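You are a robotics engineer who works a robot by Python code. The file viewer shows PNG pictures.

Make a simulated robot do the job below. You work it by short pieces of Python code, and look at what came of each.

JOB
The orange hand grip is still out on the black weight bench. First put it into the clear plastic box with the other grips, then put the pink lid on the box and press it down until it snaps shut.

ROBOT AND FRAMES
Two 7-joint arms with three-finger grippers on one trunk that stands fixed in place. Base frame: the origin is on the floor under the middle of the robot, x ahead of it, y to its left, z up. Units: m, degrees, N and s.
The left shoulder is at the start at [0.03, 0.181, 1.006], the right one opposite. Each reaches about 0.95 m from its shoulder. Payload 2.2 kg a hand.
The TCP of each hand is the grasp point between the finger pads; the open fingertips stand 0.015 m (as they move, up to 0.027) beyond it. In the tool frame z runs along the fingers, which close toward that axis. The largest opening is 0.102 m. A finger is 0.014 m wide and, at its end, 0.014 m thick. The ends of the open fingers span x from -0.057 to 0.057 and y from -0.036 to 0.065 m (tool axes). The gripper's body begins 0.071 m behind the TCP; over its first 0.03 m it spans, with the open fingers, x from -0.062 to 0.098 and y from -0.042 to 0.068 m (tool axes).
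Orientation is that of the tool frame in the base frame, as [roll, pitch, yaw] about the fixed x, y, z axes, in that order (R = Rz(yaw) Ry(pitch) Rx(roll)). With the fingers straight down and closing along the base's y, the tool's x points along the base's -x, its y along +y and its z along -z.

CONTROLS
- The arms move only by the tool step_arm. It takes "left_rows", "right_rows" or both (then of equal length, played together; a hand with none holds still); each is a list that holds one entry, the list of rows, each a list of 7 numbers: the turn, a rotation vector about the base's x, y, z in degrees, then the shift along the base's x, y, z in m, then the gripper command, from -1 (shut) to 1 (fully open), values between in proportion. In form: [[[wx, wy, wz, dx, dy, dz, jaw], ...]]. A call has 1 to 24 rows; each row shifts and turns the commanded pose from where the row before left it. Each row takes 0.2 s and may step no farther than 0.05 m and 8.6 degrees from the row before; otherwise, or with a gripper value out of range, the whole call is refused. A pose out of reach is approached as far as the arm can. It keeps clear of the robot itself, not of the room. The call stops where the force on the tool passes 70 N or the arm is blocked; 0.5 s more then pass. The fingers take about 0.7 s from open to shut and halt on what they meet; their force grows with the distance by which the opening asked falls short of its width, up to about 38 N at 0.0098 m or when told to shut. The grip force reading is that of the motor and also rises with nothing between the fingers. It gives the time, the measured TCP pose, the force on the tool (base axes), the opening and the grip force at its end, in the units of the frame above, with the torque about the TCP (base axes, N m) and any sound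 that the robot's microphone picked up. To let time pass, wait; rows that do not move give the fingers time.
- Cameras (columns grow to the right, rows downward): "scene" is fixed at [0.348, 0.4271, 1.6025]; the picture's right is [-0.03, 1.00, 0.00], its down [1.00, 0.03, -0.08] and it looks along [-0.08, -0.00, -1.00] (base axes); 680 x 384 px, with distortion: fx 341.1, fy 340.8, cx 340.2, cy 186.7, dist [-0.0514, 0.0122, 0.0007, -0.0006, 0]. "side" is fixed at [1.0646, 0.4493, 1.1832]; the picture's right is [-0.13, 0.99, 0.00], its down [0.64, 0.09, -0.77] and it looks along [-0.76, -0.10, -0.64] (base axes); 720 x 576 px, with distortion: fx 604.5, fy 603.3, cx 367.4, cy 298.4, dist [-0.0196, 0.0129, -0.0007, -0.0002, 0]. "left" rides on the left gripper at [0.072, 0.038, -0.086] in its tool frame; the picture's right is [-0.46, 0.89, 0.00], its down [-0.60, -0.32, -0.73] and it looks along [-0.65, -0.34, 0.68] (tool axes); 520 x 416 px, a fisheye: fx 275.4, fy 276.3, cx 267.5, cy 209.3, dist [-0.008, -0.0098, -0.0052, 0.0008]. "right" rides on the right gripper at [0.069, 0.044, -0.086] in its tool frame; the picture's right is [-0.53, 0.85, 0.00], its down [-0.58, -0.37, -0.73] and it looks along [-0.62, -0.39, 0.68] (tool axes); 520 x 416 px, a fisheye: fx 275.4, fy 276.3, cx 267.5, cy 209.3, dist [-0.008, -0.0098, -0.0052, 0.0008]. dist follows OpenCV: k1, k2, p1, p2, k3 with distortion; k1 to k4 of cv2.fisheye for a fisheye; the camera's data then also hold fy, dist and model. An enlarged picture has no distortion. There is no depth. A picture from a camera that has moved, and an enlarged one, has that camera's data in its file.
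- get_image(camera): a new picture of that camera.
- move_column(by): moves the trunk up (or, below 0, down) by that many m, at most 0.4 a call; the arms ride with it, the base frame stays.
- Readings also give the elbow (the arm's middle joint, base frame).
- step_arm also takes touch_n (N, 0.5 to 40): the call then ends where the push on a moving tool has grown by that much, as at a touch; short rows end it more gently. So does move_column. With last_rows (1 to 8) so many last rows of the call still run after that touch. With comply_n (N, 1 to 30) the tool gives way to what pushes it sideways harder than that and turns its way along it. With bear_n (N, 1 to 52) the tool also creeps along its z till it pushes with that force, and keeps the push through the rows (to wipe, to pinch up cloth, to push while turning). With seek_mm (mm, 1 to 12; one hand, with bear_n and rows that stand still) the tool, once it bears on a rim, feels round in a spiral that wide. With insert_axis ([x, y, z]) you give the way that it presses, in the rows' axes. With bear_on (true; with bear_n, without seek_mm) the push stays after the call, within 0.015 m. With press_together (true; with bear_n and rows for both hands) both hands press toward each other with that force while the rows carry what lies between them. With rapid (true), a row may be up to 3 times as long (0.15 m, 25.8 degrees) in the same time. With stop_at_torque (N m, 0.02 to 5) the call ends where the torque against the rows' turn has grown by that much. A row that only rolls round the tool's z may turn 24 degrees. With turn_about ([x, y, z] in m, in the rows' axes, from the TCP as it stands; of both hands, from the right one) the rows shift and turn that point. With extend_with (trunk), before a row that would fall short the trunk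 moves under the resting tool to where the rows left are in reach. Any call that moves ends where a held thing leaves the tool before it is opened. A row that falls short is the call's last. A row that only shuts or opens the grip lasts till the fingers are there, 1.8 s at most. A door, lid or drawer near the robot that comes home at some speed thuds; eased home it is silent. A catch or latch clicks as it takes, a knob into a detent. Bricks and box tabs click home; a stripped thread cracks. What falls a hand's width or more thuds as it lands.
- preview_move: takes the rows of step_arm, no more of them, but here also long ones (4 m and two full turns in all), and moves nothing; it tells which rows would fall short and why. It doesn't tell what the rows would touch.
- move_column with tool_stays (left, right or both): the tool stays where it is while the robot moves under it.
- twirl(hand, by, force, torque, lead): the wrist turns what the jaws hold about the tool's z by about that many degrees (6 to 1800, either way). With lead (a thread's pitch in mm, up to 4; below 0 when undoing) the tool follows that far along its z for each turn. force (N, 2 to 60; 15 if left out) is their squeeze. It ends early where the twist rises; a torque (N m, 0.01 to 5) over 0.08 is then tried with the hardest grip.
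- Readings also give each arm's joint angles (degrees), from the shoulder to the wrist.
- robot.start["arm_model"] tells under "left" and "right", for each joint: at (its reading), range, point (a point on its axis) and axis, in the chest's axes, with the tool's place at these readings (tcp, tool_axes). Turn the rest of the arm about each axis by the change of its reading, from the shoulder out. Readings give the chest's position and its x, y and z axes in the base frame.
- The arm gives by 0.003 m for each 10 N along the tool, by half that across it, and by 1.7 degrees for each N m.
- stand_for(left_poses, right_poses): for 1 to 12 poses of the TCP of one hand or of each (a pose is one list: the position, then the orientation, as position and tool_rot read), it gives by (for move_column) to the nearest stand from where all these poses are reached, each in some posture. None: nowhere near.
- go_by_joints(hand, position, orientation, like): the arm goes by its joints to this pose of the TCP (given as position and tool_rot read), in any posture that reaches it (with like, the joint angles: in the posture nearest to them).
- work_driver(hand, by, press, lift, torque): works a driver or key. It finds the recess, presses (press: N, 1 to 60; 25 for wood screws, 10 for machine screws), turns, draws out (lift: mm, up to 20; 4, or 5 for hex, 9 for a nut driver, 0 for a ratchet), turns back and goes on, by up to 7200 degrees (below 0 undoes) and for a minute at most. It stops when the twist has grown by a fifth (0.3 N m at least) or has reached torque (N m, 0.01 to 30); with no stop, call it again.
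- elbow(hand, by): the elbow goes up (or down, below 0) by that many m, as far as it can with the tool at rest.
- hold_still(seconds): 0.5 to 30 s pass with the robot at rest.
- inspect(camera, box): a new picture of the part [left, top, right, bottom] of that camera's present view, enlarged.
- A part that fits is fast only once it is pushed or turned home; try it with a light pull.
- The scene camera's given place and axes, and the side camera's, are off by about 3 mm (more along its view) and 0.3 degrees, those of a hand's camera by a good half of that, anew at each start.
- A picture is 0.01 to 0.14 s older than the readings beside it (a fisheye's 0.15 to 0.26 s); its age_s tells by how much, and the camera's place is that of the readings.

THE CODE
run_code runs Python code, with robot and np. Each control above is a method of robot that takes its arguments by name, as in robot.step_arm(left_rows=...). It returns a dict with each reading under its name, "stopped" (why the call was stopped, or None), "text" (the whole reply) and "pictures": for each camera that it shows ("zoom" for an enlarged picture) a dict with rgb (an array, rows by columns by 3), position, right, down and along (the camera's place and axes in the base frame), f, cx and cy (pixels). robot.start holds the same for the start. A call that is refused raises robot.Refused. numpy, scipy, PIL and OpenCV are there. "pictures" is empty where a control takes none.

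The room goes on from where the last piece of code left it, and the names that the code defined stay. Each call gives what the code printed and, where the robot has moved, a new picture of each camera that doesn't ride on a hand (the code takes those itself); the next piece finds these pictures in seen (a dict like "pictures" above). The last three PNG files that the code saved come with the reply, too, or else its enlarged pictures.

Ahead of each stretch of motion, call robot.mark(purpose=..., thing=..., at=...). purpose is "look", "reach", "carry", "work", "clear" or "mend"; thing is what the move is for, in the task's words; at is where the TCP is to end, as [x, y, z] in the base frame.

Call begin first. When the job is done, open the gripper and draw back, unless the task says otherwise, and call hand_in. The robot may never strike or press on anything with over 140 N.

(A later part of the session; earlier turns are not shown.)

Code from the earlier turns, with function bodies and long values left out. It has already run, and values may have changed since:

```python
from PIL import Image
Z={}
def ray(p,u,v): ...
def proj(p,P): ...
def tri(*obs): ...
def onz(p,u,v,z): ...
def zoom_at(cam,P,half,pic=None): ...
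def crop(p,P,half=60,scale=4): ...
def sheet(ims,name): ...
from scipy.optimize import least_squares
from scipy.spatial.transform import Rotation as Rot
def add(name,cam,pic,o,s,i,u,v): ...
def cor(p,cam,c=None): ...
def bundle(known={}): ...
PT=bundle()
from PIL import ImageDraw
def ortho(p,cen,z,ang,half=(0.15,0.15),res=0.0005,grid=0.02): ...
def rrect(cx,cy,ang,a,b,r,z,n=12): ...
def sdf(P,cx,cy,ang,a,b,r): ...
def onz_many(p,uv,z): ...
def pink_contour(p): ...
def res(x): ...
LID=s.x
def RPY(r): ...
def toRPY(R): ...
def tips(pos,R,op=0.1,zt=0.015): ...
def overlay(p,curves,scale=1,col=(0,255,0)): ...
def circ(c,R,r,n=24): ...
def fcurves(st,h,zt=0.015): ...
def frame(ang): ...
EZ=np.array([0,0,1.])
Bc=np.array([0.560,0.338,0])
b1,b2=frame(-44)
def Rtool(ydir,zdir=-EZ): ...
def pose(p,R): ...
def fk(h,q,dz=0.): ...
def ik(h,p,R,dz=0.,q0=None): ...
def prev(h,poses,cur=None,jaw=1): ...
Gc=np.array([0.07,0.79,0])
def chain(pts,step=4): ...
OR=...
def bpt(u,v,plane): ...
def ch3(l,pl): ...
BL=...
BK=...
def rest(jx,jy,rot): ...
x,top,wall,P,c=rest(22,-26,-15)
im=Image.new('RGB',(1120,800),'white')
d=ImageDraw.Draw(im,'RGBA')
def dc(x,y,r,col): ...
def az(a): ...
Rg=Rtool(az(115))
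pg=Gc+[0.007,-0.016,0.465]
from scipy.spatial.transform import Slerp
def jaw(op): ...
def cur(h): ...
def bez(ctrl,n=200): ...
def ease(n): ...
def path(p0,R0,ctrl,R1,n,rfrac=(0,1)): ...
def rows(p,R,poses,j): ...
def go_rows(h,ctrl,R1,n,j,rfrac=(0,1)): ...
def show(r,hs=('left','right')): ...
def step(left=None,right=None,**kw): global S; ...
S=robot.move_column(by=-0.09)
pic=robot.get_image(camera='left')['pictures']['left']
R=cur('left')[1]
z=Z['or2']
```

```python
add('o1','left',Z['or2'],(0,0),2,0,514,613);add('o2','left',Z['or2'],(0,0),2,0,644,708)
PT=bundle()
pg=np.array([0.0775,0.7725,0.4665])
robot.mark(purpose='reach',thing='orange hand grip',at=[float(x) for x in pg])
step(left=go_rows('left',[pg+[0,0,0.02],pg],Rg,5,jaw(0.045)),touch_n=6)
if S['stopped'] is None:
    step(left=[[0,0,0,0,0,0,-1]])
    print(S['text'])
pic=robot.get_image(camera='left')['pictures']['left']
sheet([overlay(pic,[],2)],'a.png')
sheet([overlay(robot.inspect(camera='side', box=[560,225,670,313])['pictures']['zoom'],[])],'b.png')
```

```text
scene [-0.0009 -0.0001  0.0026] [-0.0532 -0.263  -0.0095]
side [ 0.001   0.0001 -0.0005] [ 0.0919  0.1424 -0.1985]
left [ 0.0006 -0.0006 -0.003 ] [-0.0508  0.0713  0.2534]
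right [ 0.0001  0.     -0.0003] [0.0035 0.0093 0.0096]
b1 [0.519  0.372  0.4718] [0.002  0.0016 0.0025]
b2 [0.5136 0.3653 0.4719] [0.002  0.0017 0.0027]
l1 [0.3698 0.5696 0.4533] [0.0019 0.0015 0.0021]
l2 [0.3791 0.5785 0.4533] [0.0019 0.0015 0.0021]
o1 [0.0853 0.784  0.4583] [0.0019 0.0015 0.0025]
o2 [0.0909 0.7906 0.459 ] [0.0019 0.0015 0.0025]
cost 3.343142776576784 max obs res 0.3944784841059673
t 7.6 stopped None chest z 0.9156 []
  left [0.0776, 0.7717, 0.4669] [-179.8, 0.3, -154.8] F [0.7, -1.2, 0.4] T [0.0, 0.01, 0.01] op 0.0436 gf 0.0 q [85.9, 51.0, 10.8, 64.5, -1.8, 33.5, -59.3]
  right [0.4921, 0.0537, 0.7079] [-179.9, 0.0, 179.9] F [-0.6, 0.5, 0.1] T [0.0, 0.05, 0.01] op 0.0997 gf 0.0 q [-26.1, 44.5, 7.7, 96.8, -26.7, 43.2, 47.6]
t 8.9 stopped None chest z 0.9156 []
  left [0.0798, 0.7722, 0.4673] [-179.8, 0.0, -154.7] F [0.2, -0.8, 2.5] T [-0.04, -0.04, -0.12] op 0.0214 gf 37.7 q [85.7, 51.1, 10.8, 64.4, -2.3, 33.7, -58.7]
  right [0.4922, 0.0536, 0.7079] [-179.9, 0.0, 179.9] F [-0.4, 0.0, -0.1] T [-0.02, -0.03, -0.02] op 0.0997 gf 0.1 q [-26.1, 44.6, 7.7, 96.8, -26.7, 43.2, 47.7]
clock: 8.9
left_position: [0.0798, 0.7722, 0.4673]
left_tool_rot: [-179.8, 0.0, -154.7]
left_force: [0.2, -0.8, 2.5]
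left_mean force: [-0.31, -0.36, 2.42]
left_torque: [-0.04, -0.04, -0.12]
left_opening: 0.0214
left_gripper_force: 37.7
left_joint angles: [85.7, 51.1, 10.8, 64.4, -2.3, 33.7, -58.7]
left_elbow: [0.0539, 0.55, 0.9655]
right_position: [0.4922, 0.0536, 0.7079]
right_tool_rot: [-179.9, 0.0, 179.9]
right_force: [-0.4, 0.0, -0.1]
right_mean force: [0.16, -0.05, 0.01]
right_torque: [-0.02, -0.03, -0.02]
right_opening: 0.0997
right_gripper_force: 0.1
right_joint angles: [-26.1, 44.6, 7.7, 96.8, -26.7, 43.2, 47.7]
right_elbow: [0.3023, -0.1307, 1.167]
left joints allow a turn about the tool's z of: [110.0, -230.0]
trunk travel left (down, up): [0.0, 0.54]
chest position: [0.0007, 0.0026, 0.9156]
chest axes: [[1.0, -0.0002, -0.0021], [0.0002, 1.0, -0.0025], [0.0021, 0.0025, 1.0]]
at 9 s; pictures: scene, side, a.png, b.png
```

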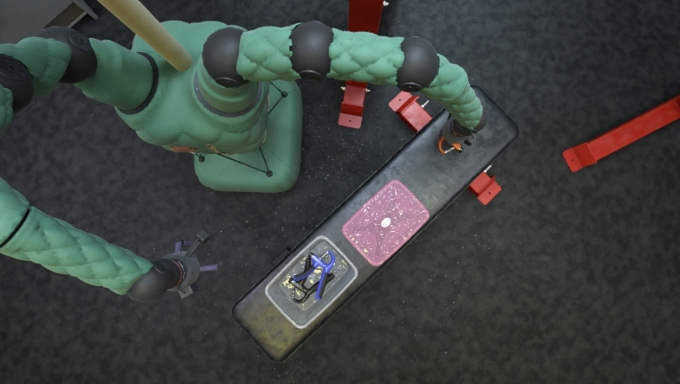

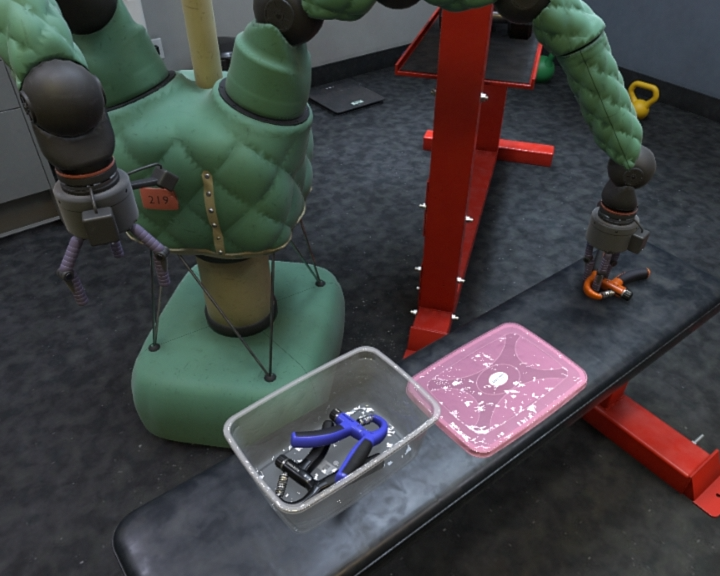

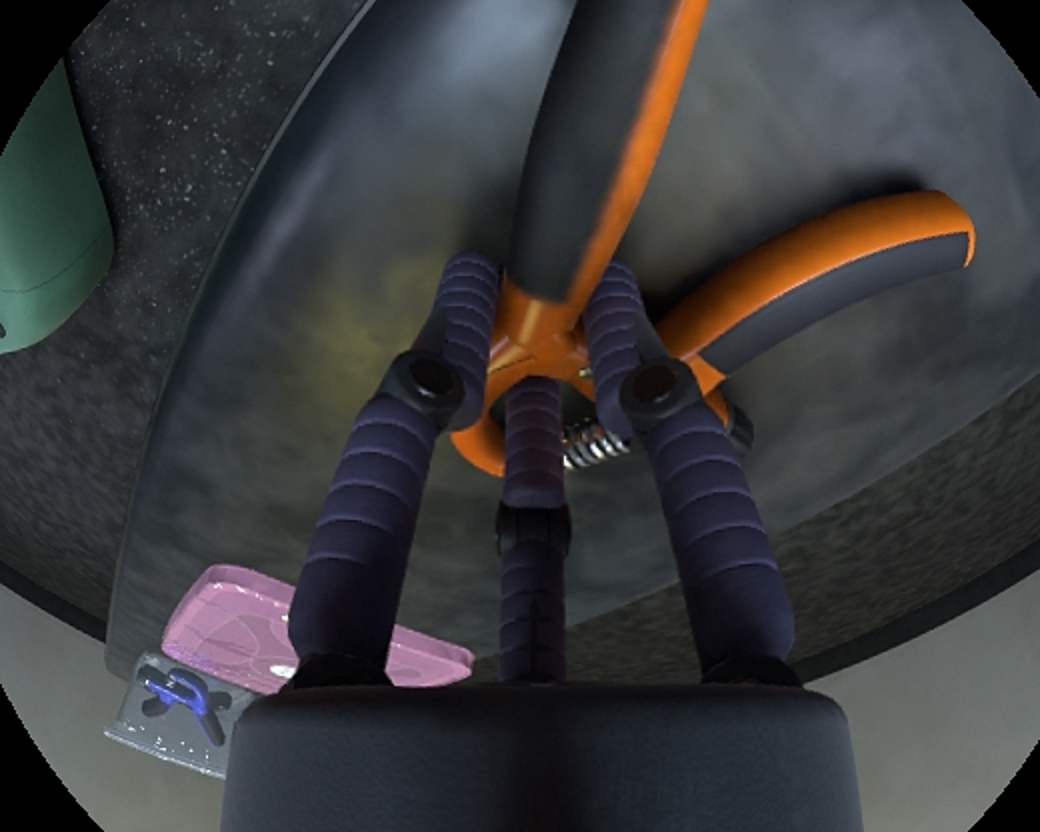

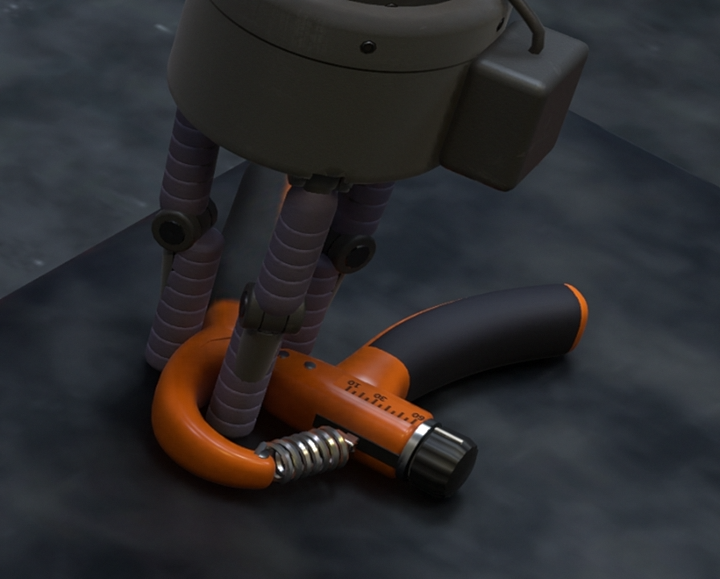

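```python
Bc=np.array([0.5592,0.3392,0])
nrm=EZ-0.17*b1-0.05*b2;nrm/=np.linalg.norm(nrm)
ax=np.cross(EZ,nrm);Rt=Rot.from_rotvec(ax/np.linalg.norm(ax)*np.arccos(nrm[2])).as_matrix()
Rp=Rt@Rtool(az(100))
pp=Bc+0.022*b1-0.026*b2+EZ*0.502+0.019*nrm
p0,_=cur('left')
rw=go_rows('left',[p0+[0,0,0.13],[0.16,0.72,0.66],pp+[-0.06,0.08,0.16],pp+[0,0,0.075]],Rp,22,-1,(0.15,0.9))
print(np.linalg.norm(np.array(rw)[:,3:6],axis=1).max(), robot.preview_move(left_rows=[rw])['text'])
robot.mark(purpose='carry',thing='orange hand grip',at=[float(x) for x in pp])
step(left=rw)
pic=robot.get_image(camera='left')['pictures']['left']
sheet([overlay(pic,[],2)],'a.png')
Z['c_side']=robot.inspect(camera='side', box=[200,300,460,540])['pictures']['zoom']
Z['c_scene']=robot.inspect(camera='scene', box=[255,228,367,336])['pictures']['zoom']
sheet([overlay(cor(Z['c_side'],'side'),fcurves(S,'left',0.027)),overlay(Z['c_scene'],[])],'b.png')
```

```text
0.04562232846295807 every row is in reach
t 13.8 stopped None chest z 0.9146 []
  left [0.5517, 0.3055, 0.5942] [-174.1, 8.1, -169.7] F [0.1, 0.6, -1.4] T [-0.02, 0.0, -0.01] op 0.0214 gf 38.3 q [18.9, 31.2, 29.1, 84.2, -29.3, 24.3, 15.0]
  right [0.492, 0.054, 0.7082] [-179.9, 0.0, 179.9] F [-0.6, -0.1, 0.7] T [-0.02, -0.03, 0.07] op 0.0997 gf 0.0 q [-26.3, 44.4, 7.8, 97.0, -26.8, 43.2, 48.0]
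at 14 s; pictures: scene, side, a.png, b.png
```

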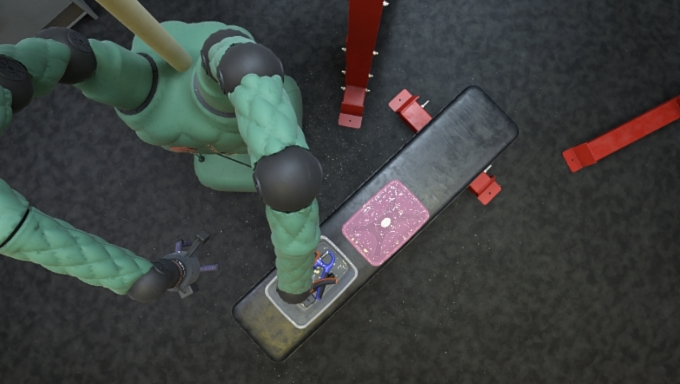

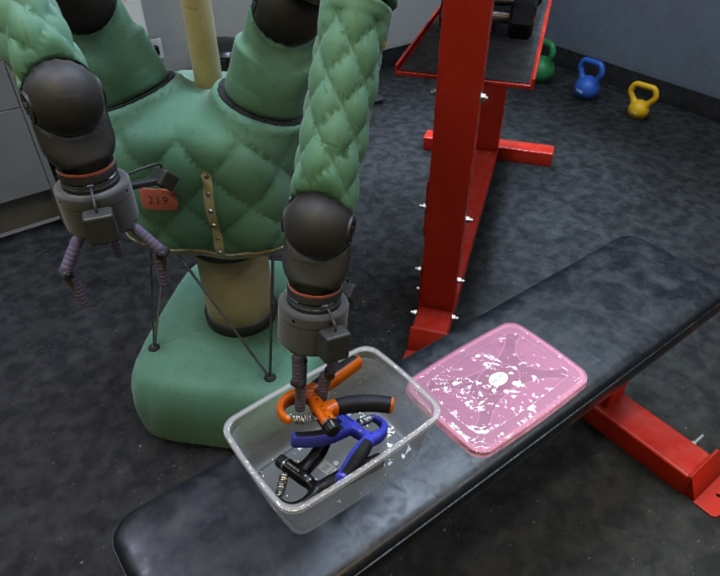

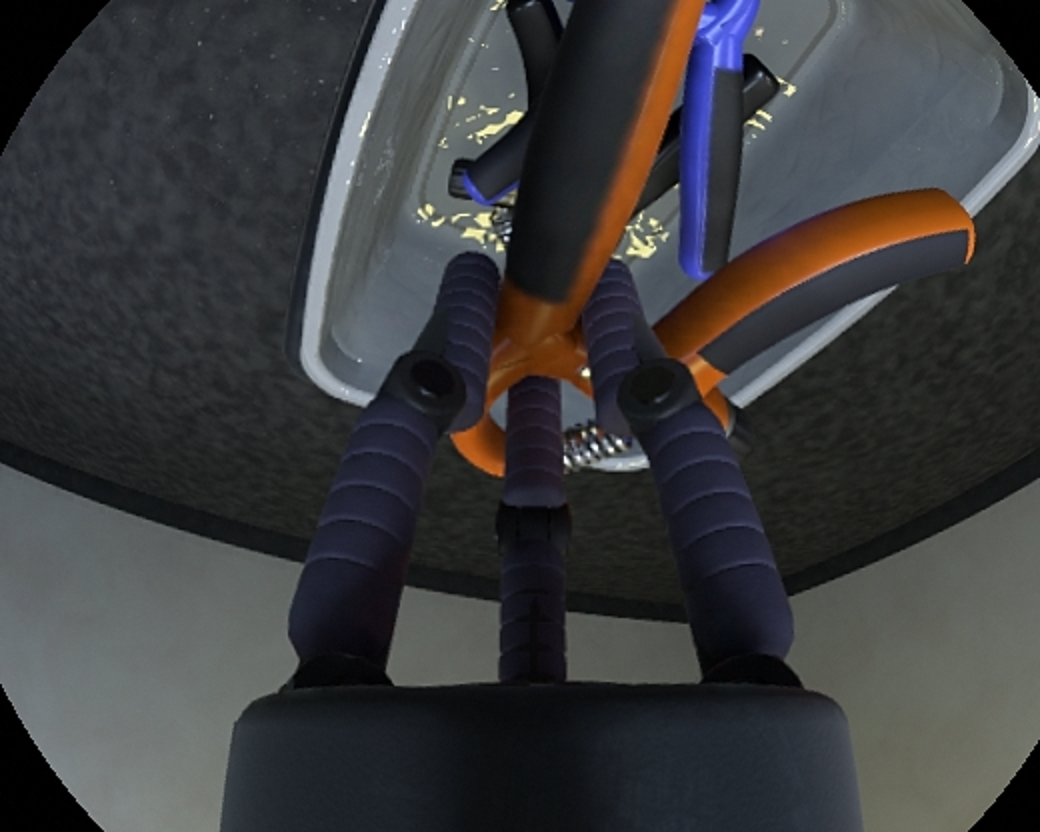

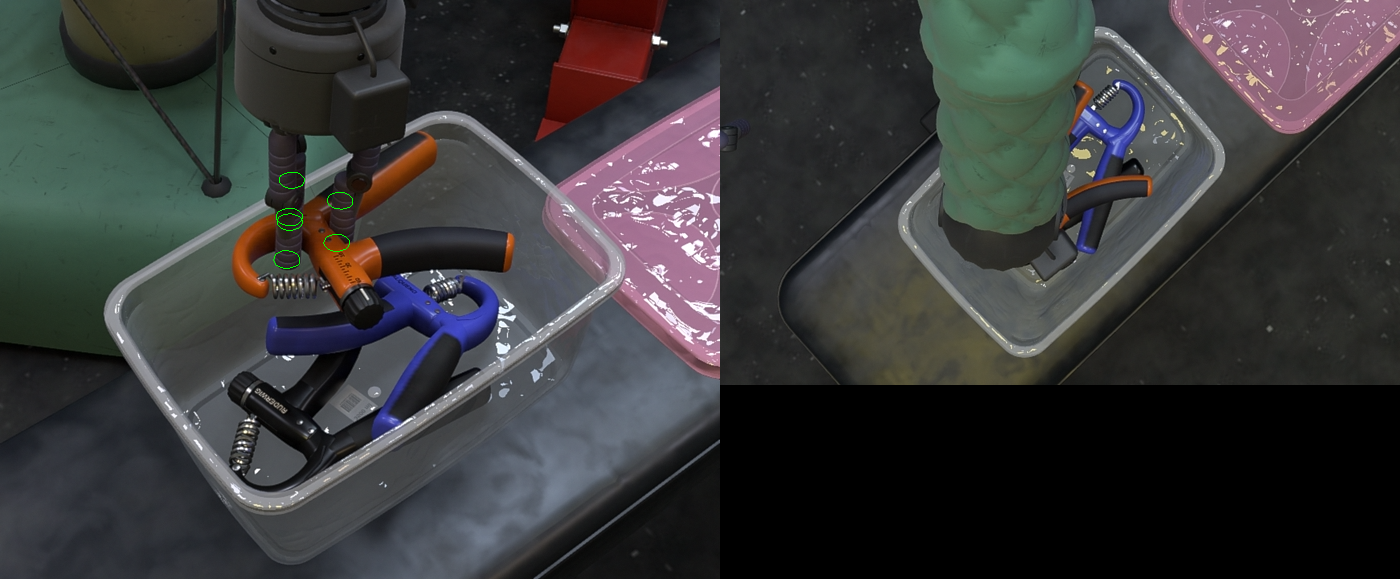

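```python
robot.mark(purpose='carry',thing='orange hand grip',at=[float(x) for x in pp])
step(left=go_rows('left',[pp+[0,0,0.03],pp+[0,0,-0.008]],Rp,18,-1),touch_n=2.5)
pic=robot.get_image(camera='left')['pictures']['left']
sheet([overlay(pic,[],2)],'a.png')
Z['c_side']=robot.inspect(camera='side', box=[210,335,455,540])['pictures']['zoom']
sheet([overlay(cor(Z['c_side'],'side'),fcurves(S,'left',0.027))],'b.png')
```

```text
t 18.1 stopped stopped in row 18 (left hand): the force on the tool changed by as much as was asked; the commanded pose now lies on the row's line, as far along as the tool got chest z 0.9145 []
  left [0.5557, 0.308, 0.5199] [-173.9, 8.0, -169.7] F [-0.8, 0.5, -0.8] T [-0.01, 0.0, 0.04] op 0.0214 gf 37.9 q [21.7, 40.5, 30.8, 77.1, -32.6, 20.2, 16.2]
  right [0.492, 0.054, 0.7081] [-179.9, 0.0, 179.9] F [-0.3, 0.3, 0.5] T [0.01, -0.02, -0.01] op 0.0997 gf 0.0 q [-26.3, 44.4, 7.8, 96.9, -26.8, 43.2, 48.0]
at 18 s; pictures: scene, side, a.png, b.png
```

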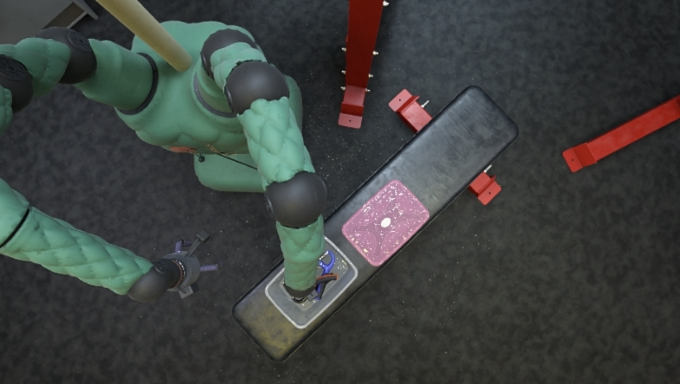

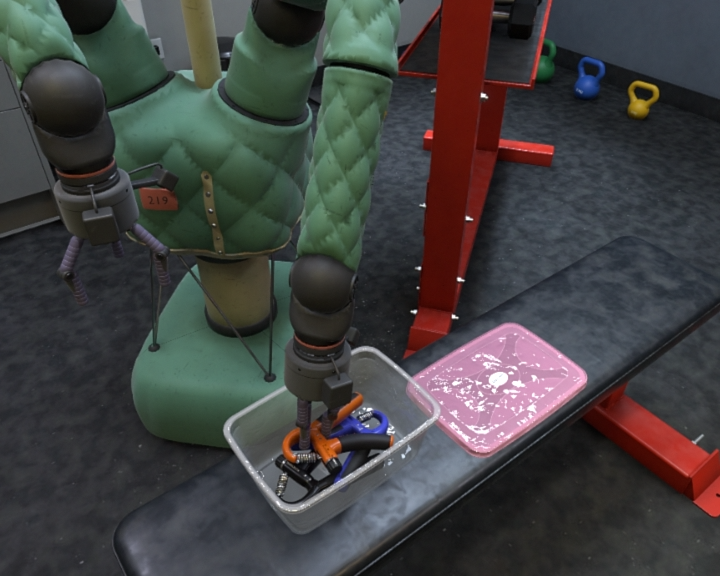

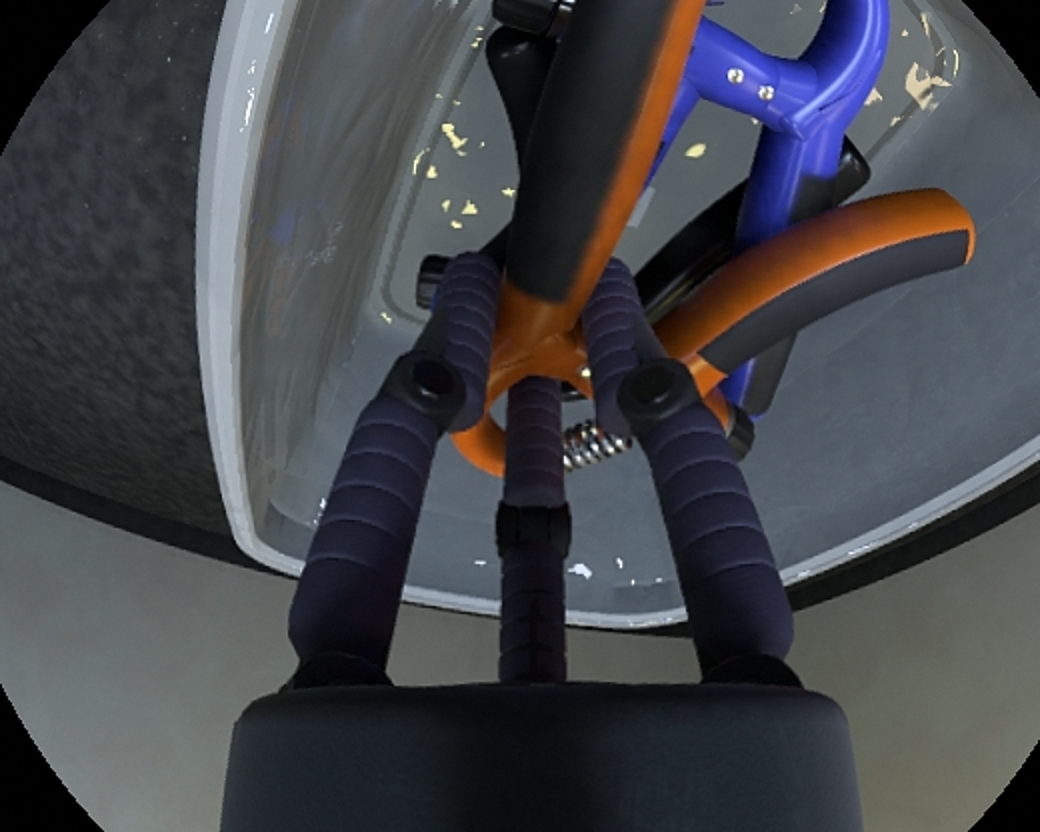

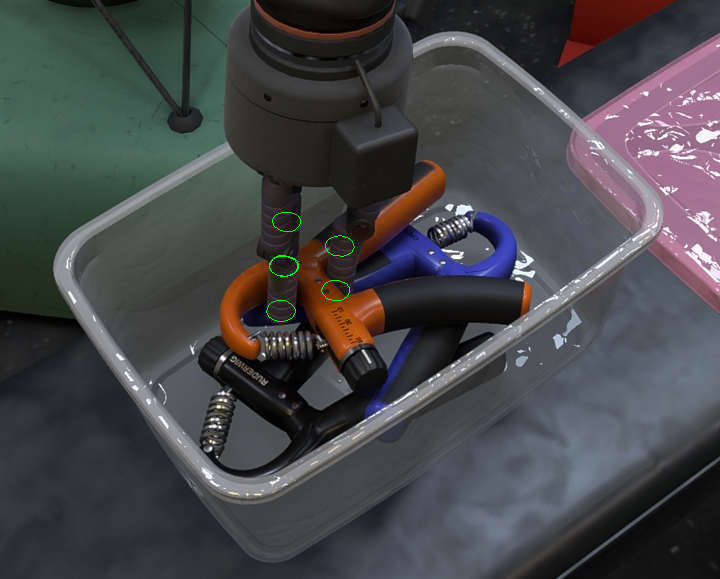

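```python
views=[(cor(Z['l_'+c],c),pink_contour(Z['l_'+c])) for c in ('scene','side','left')]
s=least_squares(res,LID,loss='cauchy',f_scale=0.0005,x_scale=[.001,.001,1,.001,.001,.001,.001,.001]);LID=s.x;print(LID)
Lc=np.array([LID[0],LID[1],0]);e1,e2=frame(LID[2])
def prev2(Lp,Rp_):
    a={}
    for h,ps in (('left',Lp),('right',Rp_)):
        p,R=cur(h);a[h+'_rows']=[rows(p,R,[(np.array(x),y) for x,y in ps],1)]
    return robot.preview_move(**a)['text']
def tilt(azd,t): return -EZ*np.cos(np.radians(t))+az(azd)*np.sin(np.radians(t))
pl0,Rl0=cur('left');pr0,Rr0=cur('right')
Rl=Rtool(e2);pl=Lc+e2*0.131+EZ*0.454
Lp=[(pl0+[0,0,0.1],Rl0),(pl+[0,0,0.12],Rl),(pl,Rl),(pl,Rl),(pl,Rl)]
import time
t0=time.time()
for off in (0,0.04):
  for azd,t in ((45,15),(45,25),(45,40),(75,25),(90,25),(90,35),(105,25),(105,35),(105,45),(120,35)):
    z=tilt(azd,t);Rr=Rtool(e2,z)
    c=Lc-e2*0.102+e1*off+EZ*0.443
    pr=c-0.024*z
    tx=prev2(Lp,[(pr0,Rr0),(pr0,Rr0),(np.array([0.38,0.3,0.62]),Rr),(pr+[0,0,0.08],Rr),(pr,Rr)])
    print(off,azd,t,round(ik('right',pr,Rr,-0.09)[1],1),tx[:170])
print(time.time()-t0)
```

```text
[  0.3733   0.5748 -44.9942   0.1334   0.0928   0.0349   0.4365   0.4488]
0 45 15 0.0 right hand would fall short: row 4, 5 (row 4: the arm would meet the other arm; short by 0.034 m and 0.0 degrees; no clear posture reaches the last pose from here; it doe
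0 45 25 0.0 right hand would fall short: row 4, 5 (row 4: the arm would meet the other arm; short by 0.021 m and 0.0 degrees; no clear posture reaches the last pose from here; it doe
0 45 40 0.0 right hand would fall short: row 3, 4, 5 (row 3: joint 3, 7 at its end (1 is at the shoulder); short by 0.005 m and 1.0 degrees; no clear posture reaches the last pose fr
0 75 25 0.0 every row is in reach
0 90 25 0.0 every row is in reach
0 90 35 12.8 every row is in reach
0 105 25 0.0 every row is in reach
0 105 35 0.0 every row is in reach
0 105 45 0.0 every row is in reach
0 120 35 0.0 every row is in reach
0.04 45 15 0.0 every row is in reach
0.04 45 25 0.0 every row is in reach
0.04 45 40 0.0 right hand would fall short: row 3, 5 (row 3: joint 3, 7 at its end (1 is at the shoulder); short by 0.005 m and 1.0 degrees; another posture of the arm reaches the last 
0.04 75 25 0.0 every row is in reach
0.04 90 25 0.0 every row is in reach
0.04 90 35 10.9 every row is in reach
0.04 105 25 0.0 every row is in reach
0.04 105 35 0.0 every row is in reach
0.04 105 45 0.0 every row is in reach
0.04 120 35 0.0 every row is in reach
15.705089569091797
at 18 s; pictures: scene, side
```

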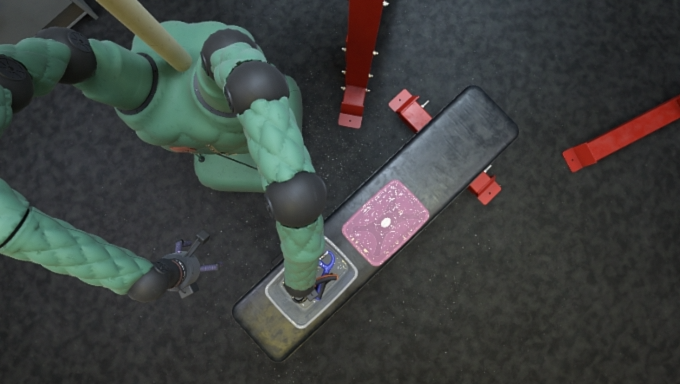

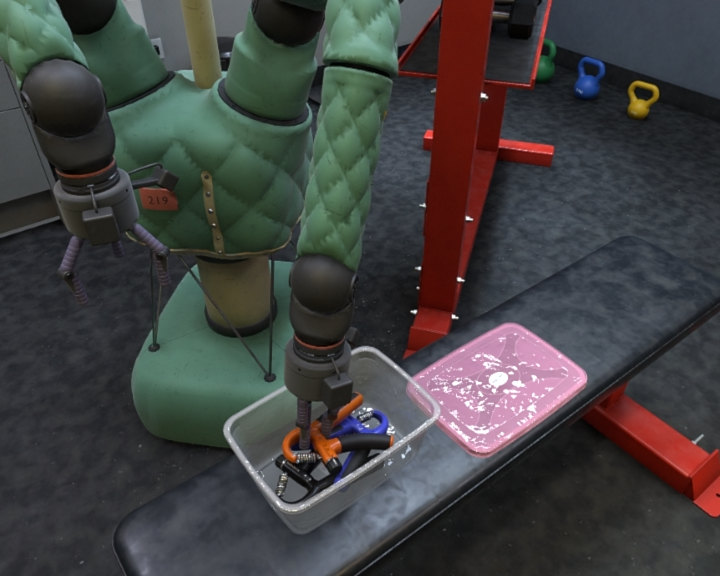

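```python
ZB=0.4365
def right_pose(off,t,gap=0.0,clr=0.0015,op=0.1,zt=0.015):
    z=tilt(45,t);R=Rtool(e2,z)@Rot.from_euler('z',-120,degrees=True).as_matrix()
    T=tips([0,0,0],R,op,zt);low=T[np.argsort(T[:,2])[:2]].mean(0)
    c=Lc-e2*(0.094+0.007+gap)+e1*off+EZ*(ZB+clr+0.007*np.sin(np.radians(t)))
    return c-low,R
D=Bc-Lc
for off in (0,0.015,0.03):
  for t in (10,15,20,25):
    pr,Rr=right_pose(off,t,0.008)
    pl=Lc+e2*0.138+e1*off+EZ*0.453
    Lp=[(pl0+[0,0,0.1],Rl0),(pl+[0,0,0.12],Rl),(pl,Rl),(pl,Rl),(pl,Rl),(pl+[0,0,0.13],Rl),(pl+D/2+[0,0,0.13],Rl),(pl+D+[0,0,0.13],Rl),(pl+D+[0,0,0.09],Rl)]
    tx=prev2(Lp,[(pr0,Rr0),(pr0,Rr0),(np.array([0.38,0.3,0.62]),Rr),(pr+[0,0,0.08],Rr),(pr,Rr),(pr+[0,0,0.13],Rr),(pr+D/2+[0,0,0.13],Rr),(pr+D+[0,0,0.13],Rr),(pr+D+[0,0,0.09],Rr)])
    q,e=ik('right',pr,Rr,-0.09)
    print(off,t,pr,np.round(q),round(e,1),tx[:170])
print(np.degrees(np.arctan2(Rr[1,1],Rr[0,1])))
```

```text
0 10 [0.3143 0.5157 0.4589] [-65. 117.   2.  18. -15.  48.  -1.] 20.5 right hand would fall short: row 4, 5, 6 (row 4: the arm would meet the other arm; short by 0.035 m and 0.0 degrees; the last pose is in reach with the trunk moved by 0.0
0 15 [0.313  0.5145 0.4617] [-66. 117.   3.  18. -18.  46.   2.] 9.1 right hand would fall short: row 4, 5, 6 (row 4: the arm would meet the other arm; short by 0.034 m and 0.0 degrees; another posture of the arm reaches the last pose; wit
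0 20 [0.3116 0.513  0.4642] [-67. 117.  -5.  30. -24.  39.   8.] 0.0 right hand would fall short: row 4, 5, 6 (row 4: the arm would meet the other arm; short by 0.07 m and 0.0 degrees; another posture of the arm reaches the last pose; with
0 25 [0.31   0.5115 0.4666] [-67. 111.  -2.  41. -36.  30.  20.] 0.0 left hand would fall short: row 6 (row 6: the arm would meet the other arm; short by 0.017 m and 0.0 degrees; another posture of the arm reaches the last pose; with exten
0.015 10 [0.3249 0.5051 0.4589] [-64. 117.   2.  18. -15.  49.  -2.] 16.6 right hand would fall short: row 4, 5, 6 (row 4: the arm would meet the other arm; short by 0.004 m and 0.0 degrees; the last pose is in reach with the trunk moved by 0.0
0.015 15 [0.3236 0.5039 0.4617] [-64. 117.   2.  18. -18.  47.   0.] 5.1 right hand would fall short: row 4, 5, 6 (row 4: the arm would meet the other arm; short by 0.022 m and 0.0 degrees; another posture of the arm reaches the last pose; wit
0.015 20 [0.3222 0.5024 0.4642] [-65. 114.  -5.  36. -26.  36.   9.] 0.0 right hand would fall short: row 4, 5, 6 (row 4: the arm would meet the other arm; short by 0.011 m and 0.0 degrees; another posture of the arm reaches the last pose; wit
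0.015 25 [0.3206 0.5009 0.4666] [-66. 108.  -1.  44. -38.  28.  22.] 0.0 right hand would fall short: row 4, 5 (row 4: the arm would meet the other arm; short by 0.055 m and 0.0 degrees; another posture of the arm reaches the last pose; with e
0.03 10 [0.3355 0.4945 0.4589] [-62. 117.   2.  18. -16.  49.  -4.] 12.9 right hand would fall short: row 5 (row 5: joint 2 at its end (1 is at the shoulder); short by 0.041 m and 0.0 degrees; the last pose is in reach with the trunk moved by 
0.03 15 [0.3342 0.4932 0.4617] [-63. 117.   2.  18. -18.  48.  -1.] 1.2 every row is in reach
0.03 20 [0.3328 0.4918 0.4642] [-64. 112.  -3.  40. -28.  34.   9.] 0.0 every row is in reach
0.03 25 [0.3312 0.4903 0.4666] [-64. 106.   0.  47. -40.  26.  23.] 0.0 right hand would fall short: row 4, 5 (row 4: the arm would meet the other arm; short by 0.011 m and 0.0 degrees; another posture of the arm reaches the last pose; with e
162.62716568155832
at 18 s; pictures: scene, side
```

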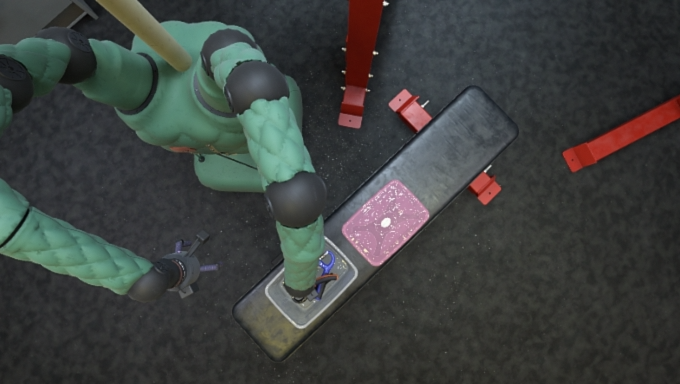

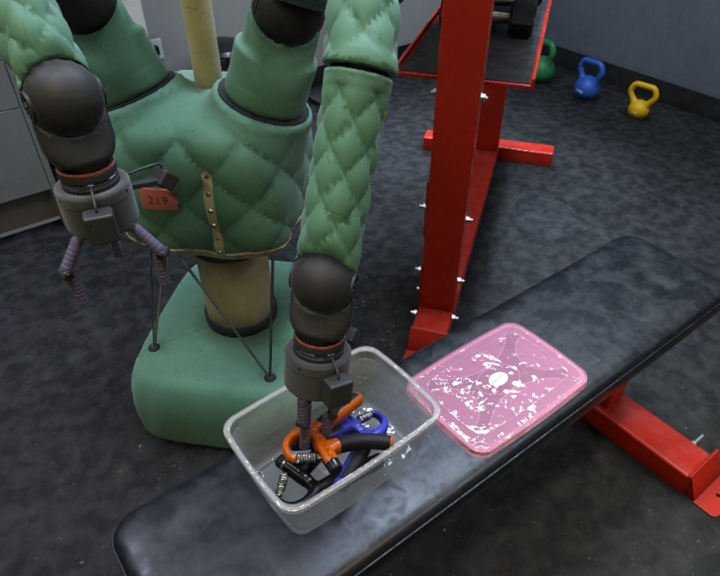

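```python
for off,offl in ((0.035,0.035),(0.035,0.015),(0.04,0.04),(0.04,0.025),(0.045,0.045),(0.045,0.03)):
  for t in (17,20,23):
    pr,Rr=right_pose(off,t,0.008)
    pl=Lc+e2*0.138+e1*offl+EZ*0.453
    Lp=[(pl0+[0,0,0.1],Rl0),(pl+[0,0,0.12],Rl),(pl+[0,0,0.04],Rl),(pl+[0,0,0.04],Rl),(pl,Rl),(pl+[0,0,0.13],Rl),(pl+D/2+[0,0,0.13],Rl),(pl+D+[0,0,0.13],Rl),(pl+D+[0,0,0.09],Rl)]
    Rq=[(pr0,Rr0),(pr0,Rr0),(np.array([0.38,0.3,0.64]),Rr),(pr+[0,0,0.04],Rr),(pr,Rr),(pr+[0,0,0.13],Rr),(pr+D/2+[0,0,0.13],Rr),(pr+D+[0,0,0.13],Rr),(pr+D+[0,0,0.09],Rr)]
    tx=prev2(Lp,Rq)
    m1=prev2(Lp[:5]+[Lp[4]]*8,Rq[:5]+[(pr-e1*0.005*k,Rr) for k in range(1,9)])
    m2=prev2(Lp[:6]+[Lp[5]]*8,Rq[:6]+[(Rq[5][0]-e1*0.005*k,Rr) for k in range(1,9)])
    print(off,offl,t,tx[:90],'|',m1[:75],'|',m2[:75])
```

```text
0.035 0.035 17 every row is in reach | right hand would fall short: row 9, 10, 11, 12, 13 (row 9: the arm would me | right hand would fall short: row 13, 14 (row 13: the arm would meet the oth
0.035 0.035 20 every row is in reach | right hand would fall short: row 11, 12, 13 (row 11: the arm would meet the | right hand would fall short: row 11, 12, 13, 14 (row 11: the arm would meet
0.035 0.035 23 every row is in reach | right hand would fall short: row 11, 12, 13 (row 11: the arm would meet the | right hand would fall short: row 11, 12, 13, 14 (row 11: the arm would meet
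0.035 0.015 17 every row is in reach | right hand would fall short: row 9, 10, 11, 12, 13 (row 9: the arm would me | right hand would fall short: row 13, 14 (row 13: the arm would meet the oth
0.035 0.015 20 every row is in reach | right hand would fall short: row 10, 11, 12, 13 (row 10: the arm would meet | right hand would fall short: row 11, 12, 13, 14 (row 11: the arm would meet
0.035 0.015 23 every row is in reach | right hand would fall short: row 11, 12, 13 (row 11: the arm would meet the | right hand would fall short: row 11, 12, 13, 14 (row 11: the arm would meet
0.04 0.04 17 every row is in reach | right hand would fall short: row 10, 11, 12, 13 (row 10: the arm would meet | right hand would fall short: row 14 (row 14: the arm would meet the other a
0.04 0.04 20 every row is in reach | right hand would fall short: row 11, 12, 13 (row 11: the arm would meet the | right hand would fall short: row 13, 14 (row 13: the arm would meet the oth
0.04 0.04 23 every row is in reach | right hand would fall short: row 12, 13 (row 12: the arm would meet the oth | right hand would fall short: row 12, 13, 14 (row 12: the arm would meet the
0.04 0.025 17 every row is in reach | right hand would fall short: row 10, 11, 12, 13 (row 10: the arm would meet | right hand would fall short: row 13, 14 (row 13: the arm would meet the oth
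0.04 0.025 20 every row is in reach | right hand would fall short: row 11, 12, 13 (row 11: the arm would meet the | right hand would fall short: row 13, 14 (row 13: the arm would meet the oth
0.04 0.025 23 every row is in reach | right hand would fall short: row 12, 13 (row 12: the arm would meet the oth | right hand would fall short: row 12, 13, 14 (row 12: the arm would meet the
0.045 0.045 17 every row is in reach | right hand would fall short: row 11, 12, 13 (row 11: the arm would meet the | every row is in reach
0.045 0.045 20 every row is in reach | right hand would fall short: row 12, 13 (row 12: the arm would meet the oth | right hand would fall short: row 13, 14 (row 13: the arm would meet the oth
0.045 0.045 23 every row is in reach | right hand would fall short: row 13 (row 13: the arm would meet the other a | right hand would fall short: row 12, 13, 14 (row 12: the arm would meet the
0.045 0.03 17 every row is in reach | right hand would fall short: row 11, 12, 13 (row 11: the arm would meet the | every row is in reach
0.045 0.03 20 every row is in reach | right hand would fall short: row 12, 13 (row 12: the arm would meet the oth | right hand would fall short: row 13, 14 (row 13: the arm would meet the oth
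0.045 0.03 23 every row is in reach | right hand would fall short: row 13 (row 13: the arm would meet the other a | right hand would fall short: row 13, 14 (row 13: the arm would meet the oth
at 18 s; pictures: scene, side
```

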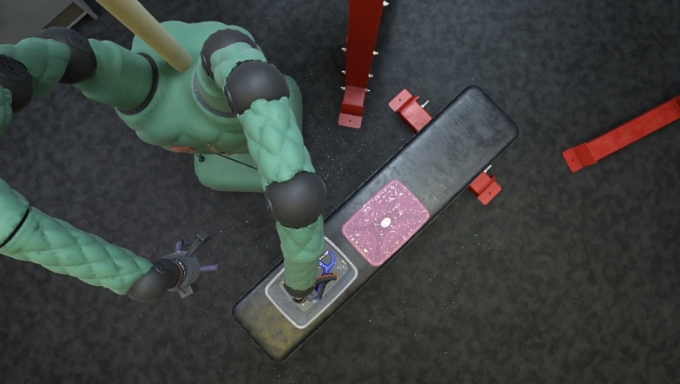

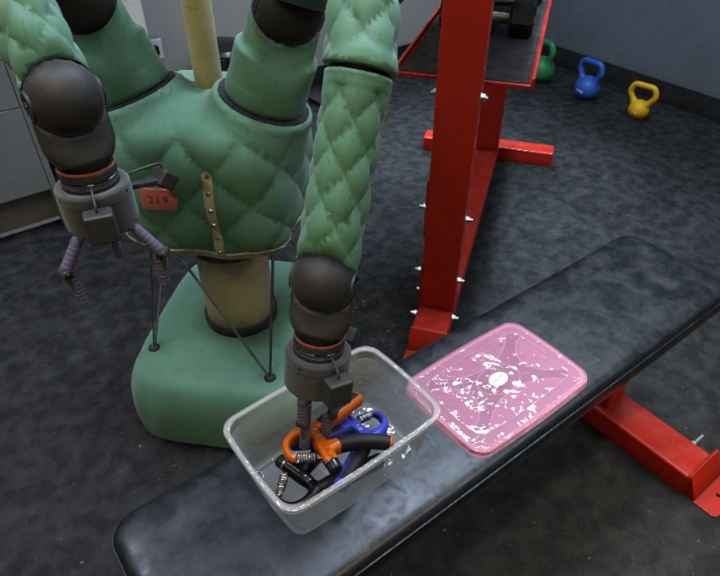

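```python
p0,R0=cur('left')
up=p0-R0[:,2]*0.04+[0,0,0.05]+np.array([-0.003,0.015,0])
robot.mark(purpose='clear',thing='orange hand grip',at=[float(x) for x in up])
step(left=[[0,0,0,0,0,0,jaw(0.04)]]+go_rows('left',[p0-R0[:,2]*0.05,up],R0,6,jaw(0.04)))
print(S['text'][-300:])
pic=robot.get_image(camera='left')['pictures']['left']
sheet([overlay(pic,[],2)],'a.png')
Z['c_side']=robot.inspect(camera='side', box=[210,335,455,540])['pictures']['zoom']
Z['c_scene']=robot.inspect(camera='scene', box=[255,228,367,336])['pictures']['zoom']
sheet([overlay(Z['c_side'],[]),overlay(Z['c_scene'],[])],'b.png')
```

```text
t 20.3 stopped None chest z 0.9146 []
  left [0.5465, 0.3259, 0.6078] [-173.9, 7.9, -169.7] F [0.3, 0.4, 1.0] T [-0.01, 0.0, -0.03] op 0.0392 gf 0.0 q [20.7, 29.5, 27.8, 85.2, -25.9, 25.7, 9.8]
  right [0.4919, 0.054, 0.7082] [-179.9, 0.0, 179.9] F [0.2, -0.1, 0.2] T [0.01, -0.06, 0.0] op 0.0997 gf 0.1 q [-26.3, 44.5, 7.8, 96.9, -26.8, 43.2, 47.9]
 44.5, 7.8, 96.9, -26.8, 43.2, 47.9]
right_elbow: [0.3002, -0.1301, 1.1658]
left joints allow a turn about the tool's z of: [180.0, -170.0]
trunk travel left (down, up): [0.0, 0.54]
chest position: [0.0037, 0.0009, 0.9146]
chest axes: [[1.0, 0.0, -0.0033], [0.0, 1.0, -0.0014], [0.0033, 0.0014, 1.0]]
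at 20 s; pictures: scene, side, a.png, b.png
```

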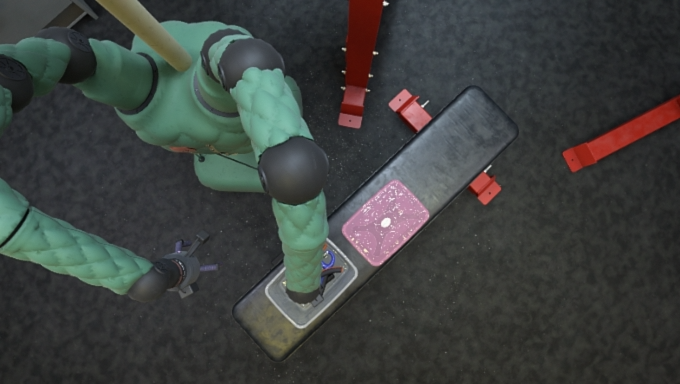

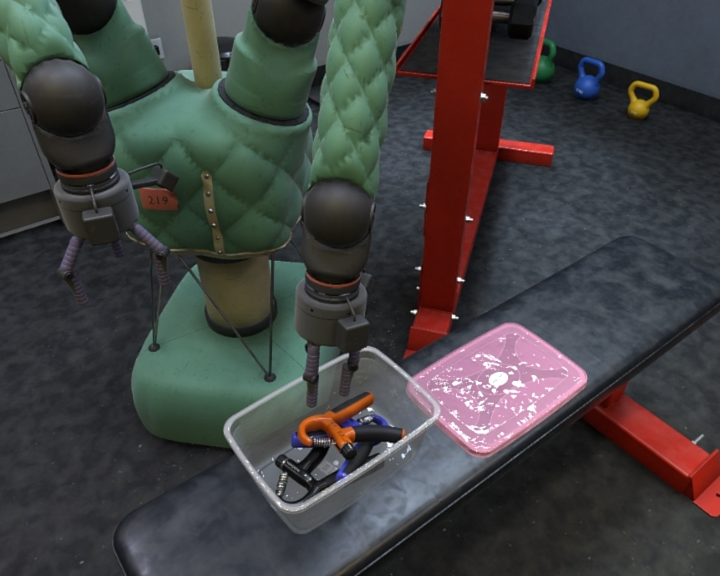

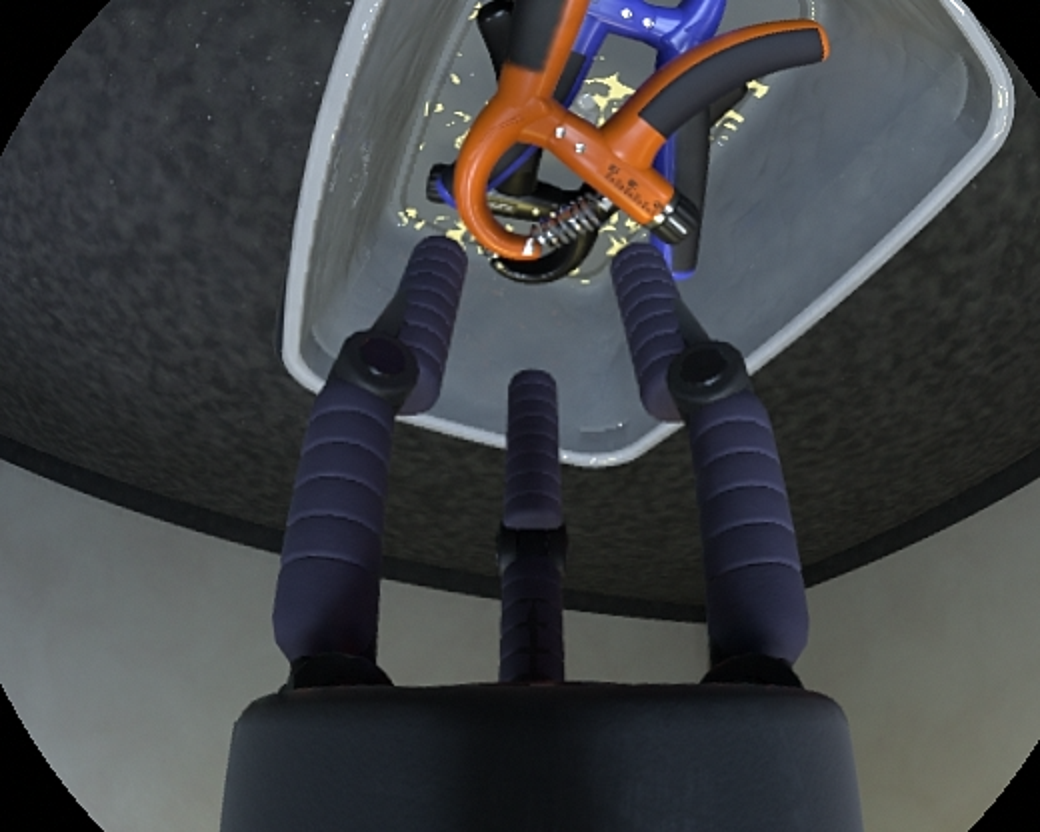

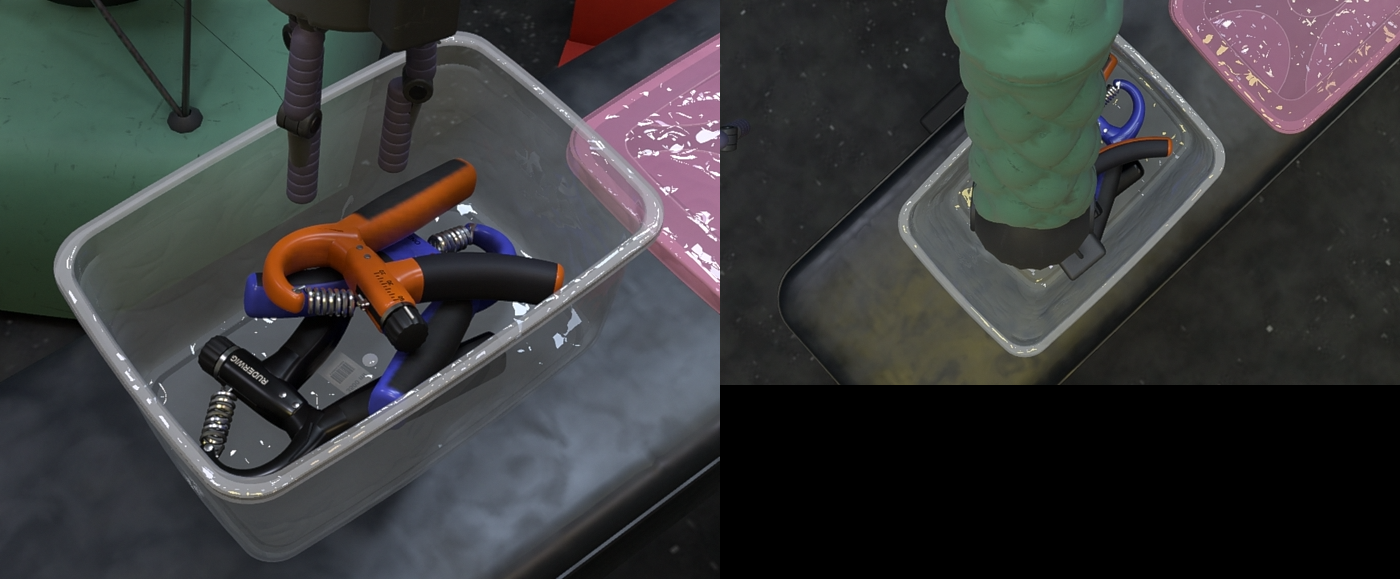

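```python
lp=cor(pic,'left');sd=cor(Z['c_side'],'side');picbox=pic
h=lambda u,v:((u+.5)/2-.5,(v+.5)/2-.5)
print('rivet1',tri((lp,*h(560,132)),(sd,359,246)))
print('rivet2',tri((lp,*h(580,147)),(sd,367,257)))
print('hook tip',tri((lp,*h(530,247)),(sd,300,298)))
print('knob',tri((lp,*h(683,220)),(sd,408,330)))
print('curved end',tri((lp,*h(826,42)),(sd,559,277)))
OFF=0.036
pr,Rr=right_pose(OFF,20,0.007)
Rl=Rtool(e2);pl=Lc+e2*(0.094+0.007+0.0285+0.007)+e1*OFF+EZ*(ZB+0.0015+0.015)
n=18
pl0,Rl0=cur('left');pr0,Rr0=cur('right')
Lpath=path(pl0,Rl0,[pl0+[0,0.15,0.02],pl+[0,0,0.17],pl+[0,0,0.03]],Rl,13,(0,0.85));Lpath+=[Lpath[-1]]*(n-13)
Rpath=path(pr0,Rr0,[[0.40,0.28,0.70],pr+[0.01,-0.02,0.17],pr+[0,0,0.03]],Rr,n,(0,0.85))
lrow=rows(pl0,Rl0,Lpath,1);rrow=rows(pr0,Rr0,Rpath,1)
for rw in (lrow,rrow): print(np.linalg.norm(np.array(rw)[:,3:6],axis=1).max(),np.linalg.norm(np.array(rw)[:,:3],axis=1).max())
print(robot.preview_move(left_rows=[lrow],right_rows=[rrow])['text'])
for nm,P in (('L',Lpath),('R',Rpath)):
    c=[]
    for p,R in P:
        T=tips(p,R,0.1,0.027);d=sdf(T,Bc[0],Bc[1],-44,0.13,0.09,0.025);c.append(np.min(np.hypot(np.maximum(d,0),np.maximum(T[:,2]-0.545,0))))
    print(nm,np.round(c,3))
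print(np.round([np.linalg.norm(a[0]-b[0]) for a,b in zip(Lpath,Rpath)],2))
```

```text
rivet1 (array([0.5392, 0.3346, 0.5054]), [0.0024183466832180408, 0.002418346683217935])
rivet2 (array([0.5463, 0.3399, 0.5067]), [0.0022919890919661594, 0.0022919890919661265])
hook tip (array([0.58  , 0.312 , 0.5135]), [0.0008663507927622589, 0.0008663507927622298])
knob (array([0.5867, 0.3686, 0.5082]), [0.003997133687714088, 0.003997133687714088])
curved end (array([0.5281, 0.4366, 0.4876]), [0.004575160930309403, 0.004575160930309423])
0.040340766958693604 6.669460064690124
0.040012533028375194 6.677985055231171
every row is in reach
L [0.032 0.036 0.039 0.041 0.041 0.046 0.041 0.049 0.071 0.092 0.103 0.108
 0.108 0.108 0.108 0.108 0.108 0.108]
R [0.179 0.174 0.168 0.161 0.152 0.141 0.129 0.116 0.106 0.096 0.074 0.054
 0.046 0.054 0.067 0.076 0.081 0.084]
[0.3  0.3  0.31 0.31 0.32 0.33 0.33 0.34 0.33 0.33 0.31 0.3  0.28 0.26
 0.24 0.23 0.23 0.22]
at 20 s; pictures: scene, side
```

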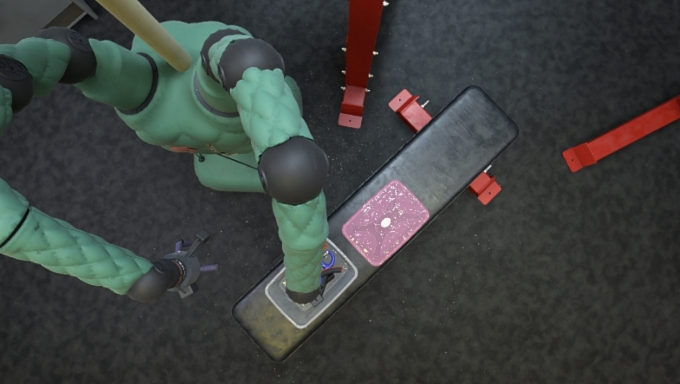

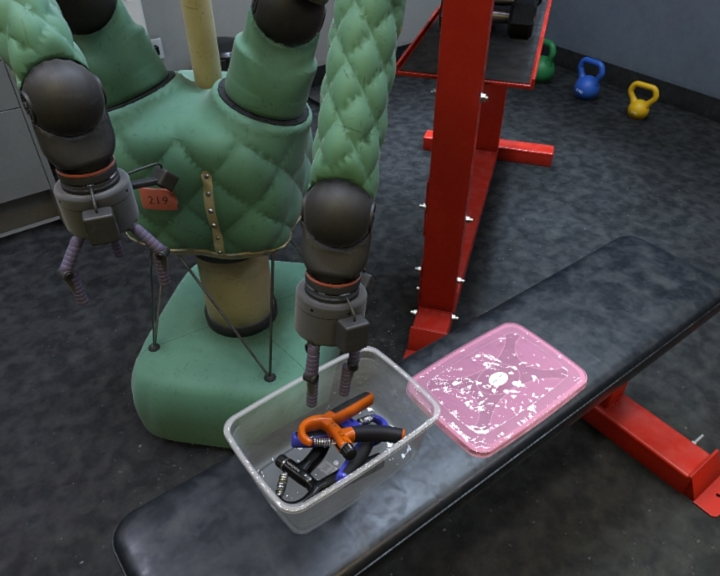

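```python
robot.mark(purpose='reach',thing='pink lid',at=[float(x) for x in pl])
step(left=lrow,right=rrow)
print(pl,pr,toRPY(Rl),toRPY(Rr))
def lidcurves(L=None):
    L=LID if L is None else L
    out=[]
    for z in (L[6],L[7]):
        c=rrect(*L[:6],z);c=np.vstack([c,c[:1]]);out.append(np.vstack([np.linspace(a,b,12) for a,b in zip(c[:-1],c[1:])]))
    return out
HP={h:robot.get_image(camera=h)['pictures'][h] for h in ('left','right')}
sheet([overlay(cor(HP[h],h),fcurves(S,h)+lidcurves(),2) for h in ('left',)],'a.png')
sheet([overlay(cor(HP[h],h),fcurves(S,h)+lidcurves(),2) for h in ('right',)],'b.png')
Z['d_side']=robot.inspect(camera='side', box=[395,290,615,466])['pictures']['zoom']
sheet([overlay(cor(Z['d_side'],'side'),fcurves(S,'left')+fcurves(S,'right'),2)],'c.png')
```

```text
t 25.8 stopped None chest z 0.9136 []
  left [0.495, 0.6456, 0.4837] [-179.8, 0.2, 135.4] F [-0.8, -0.1, 0.0] T [-0.01, 0.0, 0.02] op 0.1 gf 0.1 q [47.4, 65.7, 6.2, 45.7, -17.8, 48.7, -81.9]
  right [0.3373, 0.487, 0.4959] [-169.8, 17.1, -103.5] F [-0.3, 0.3, 0.2] T [-0.04, -0.02, 0.03] op 0.0997 gf 0.1 q [-63.6, 98.0, 11.7, 38.4, -27.9, 33.7, 9.8]
[0.4953 0.6459 0.453 ] [0.3377 0.4883 0.4642] [180.       0.     135.0058] [-169.684    17.2283 -103.427 ]
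at 26 s; pictures: scene, side, a.png, b.png, c.png
```

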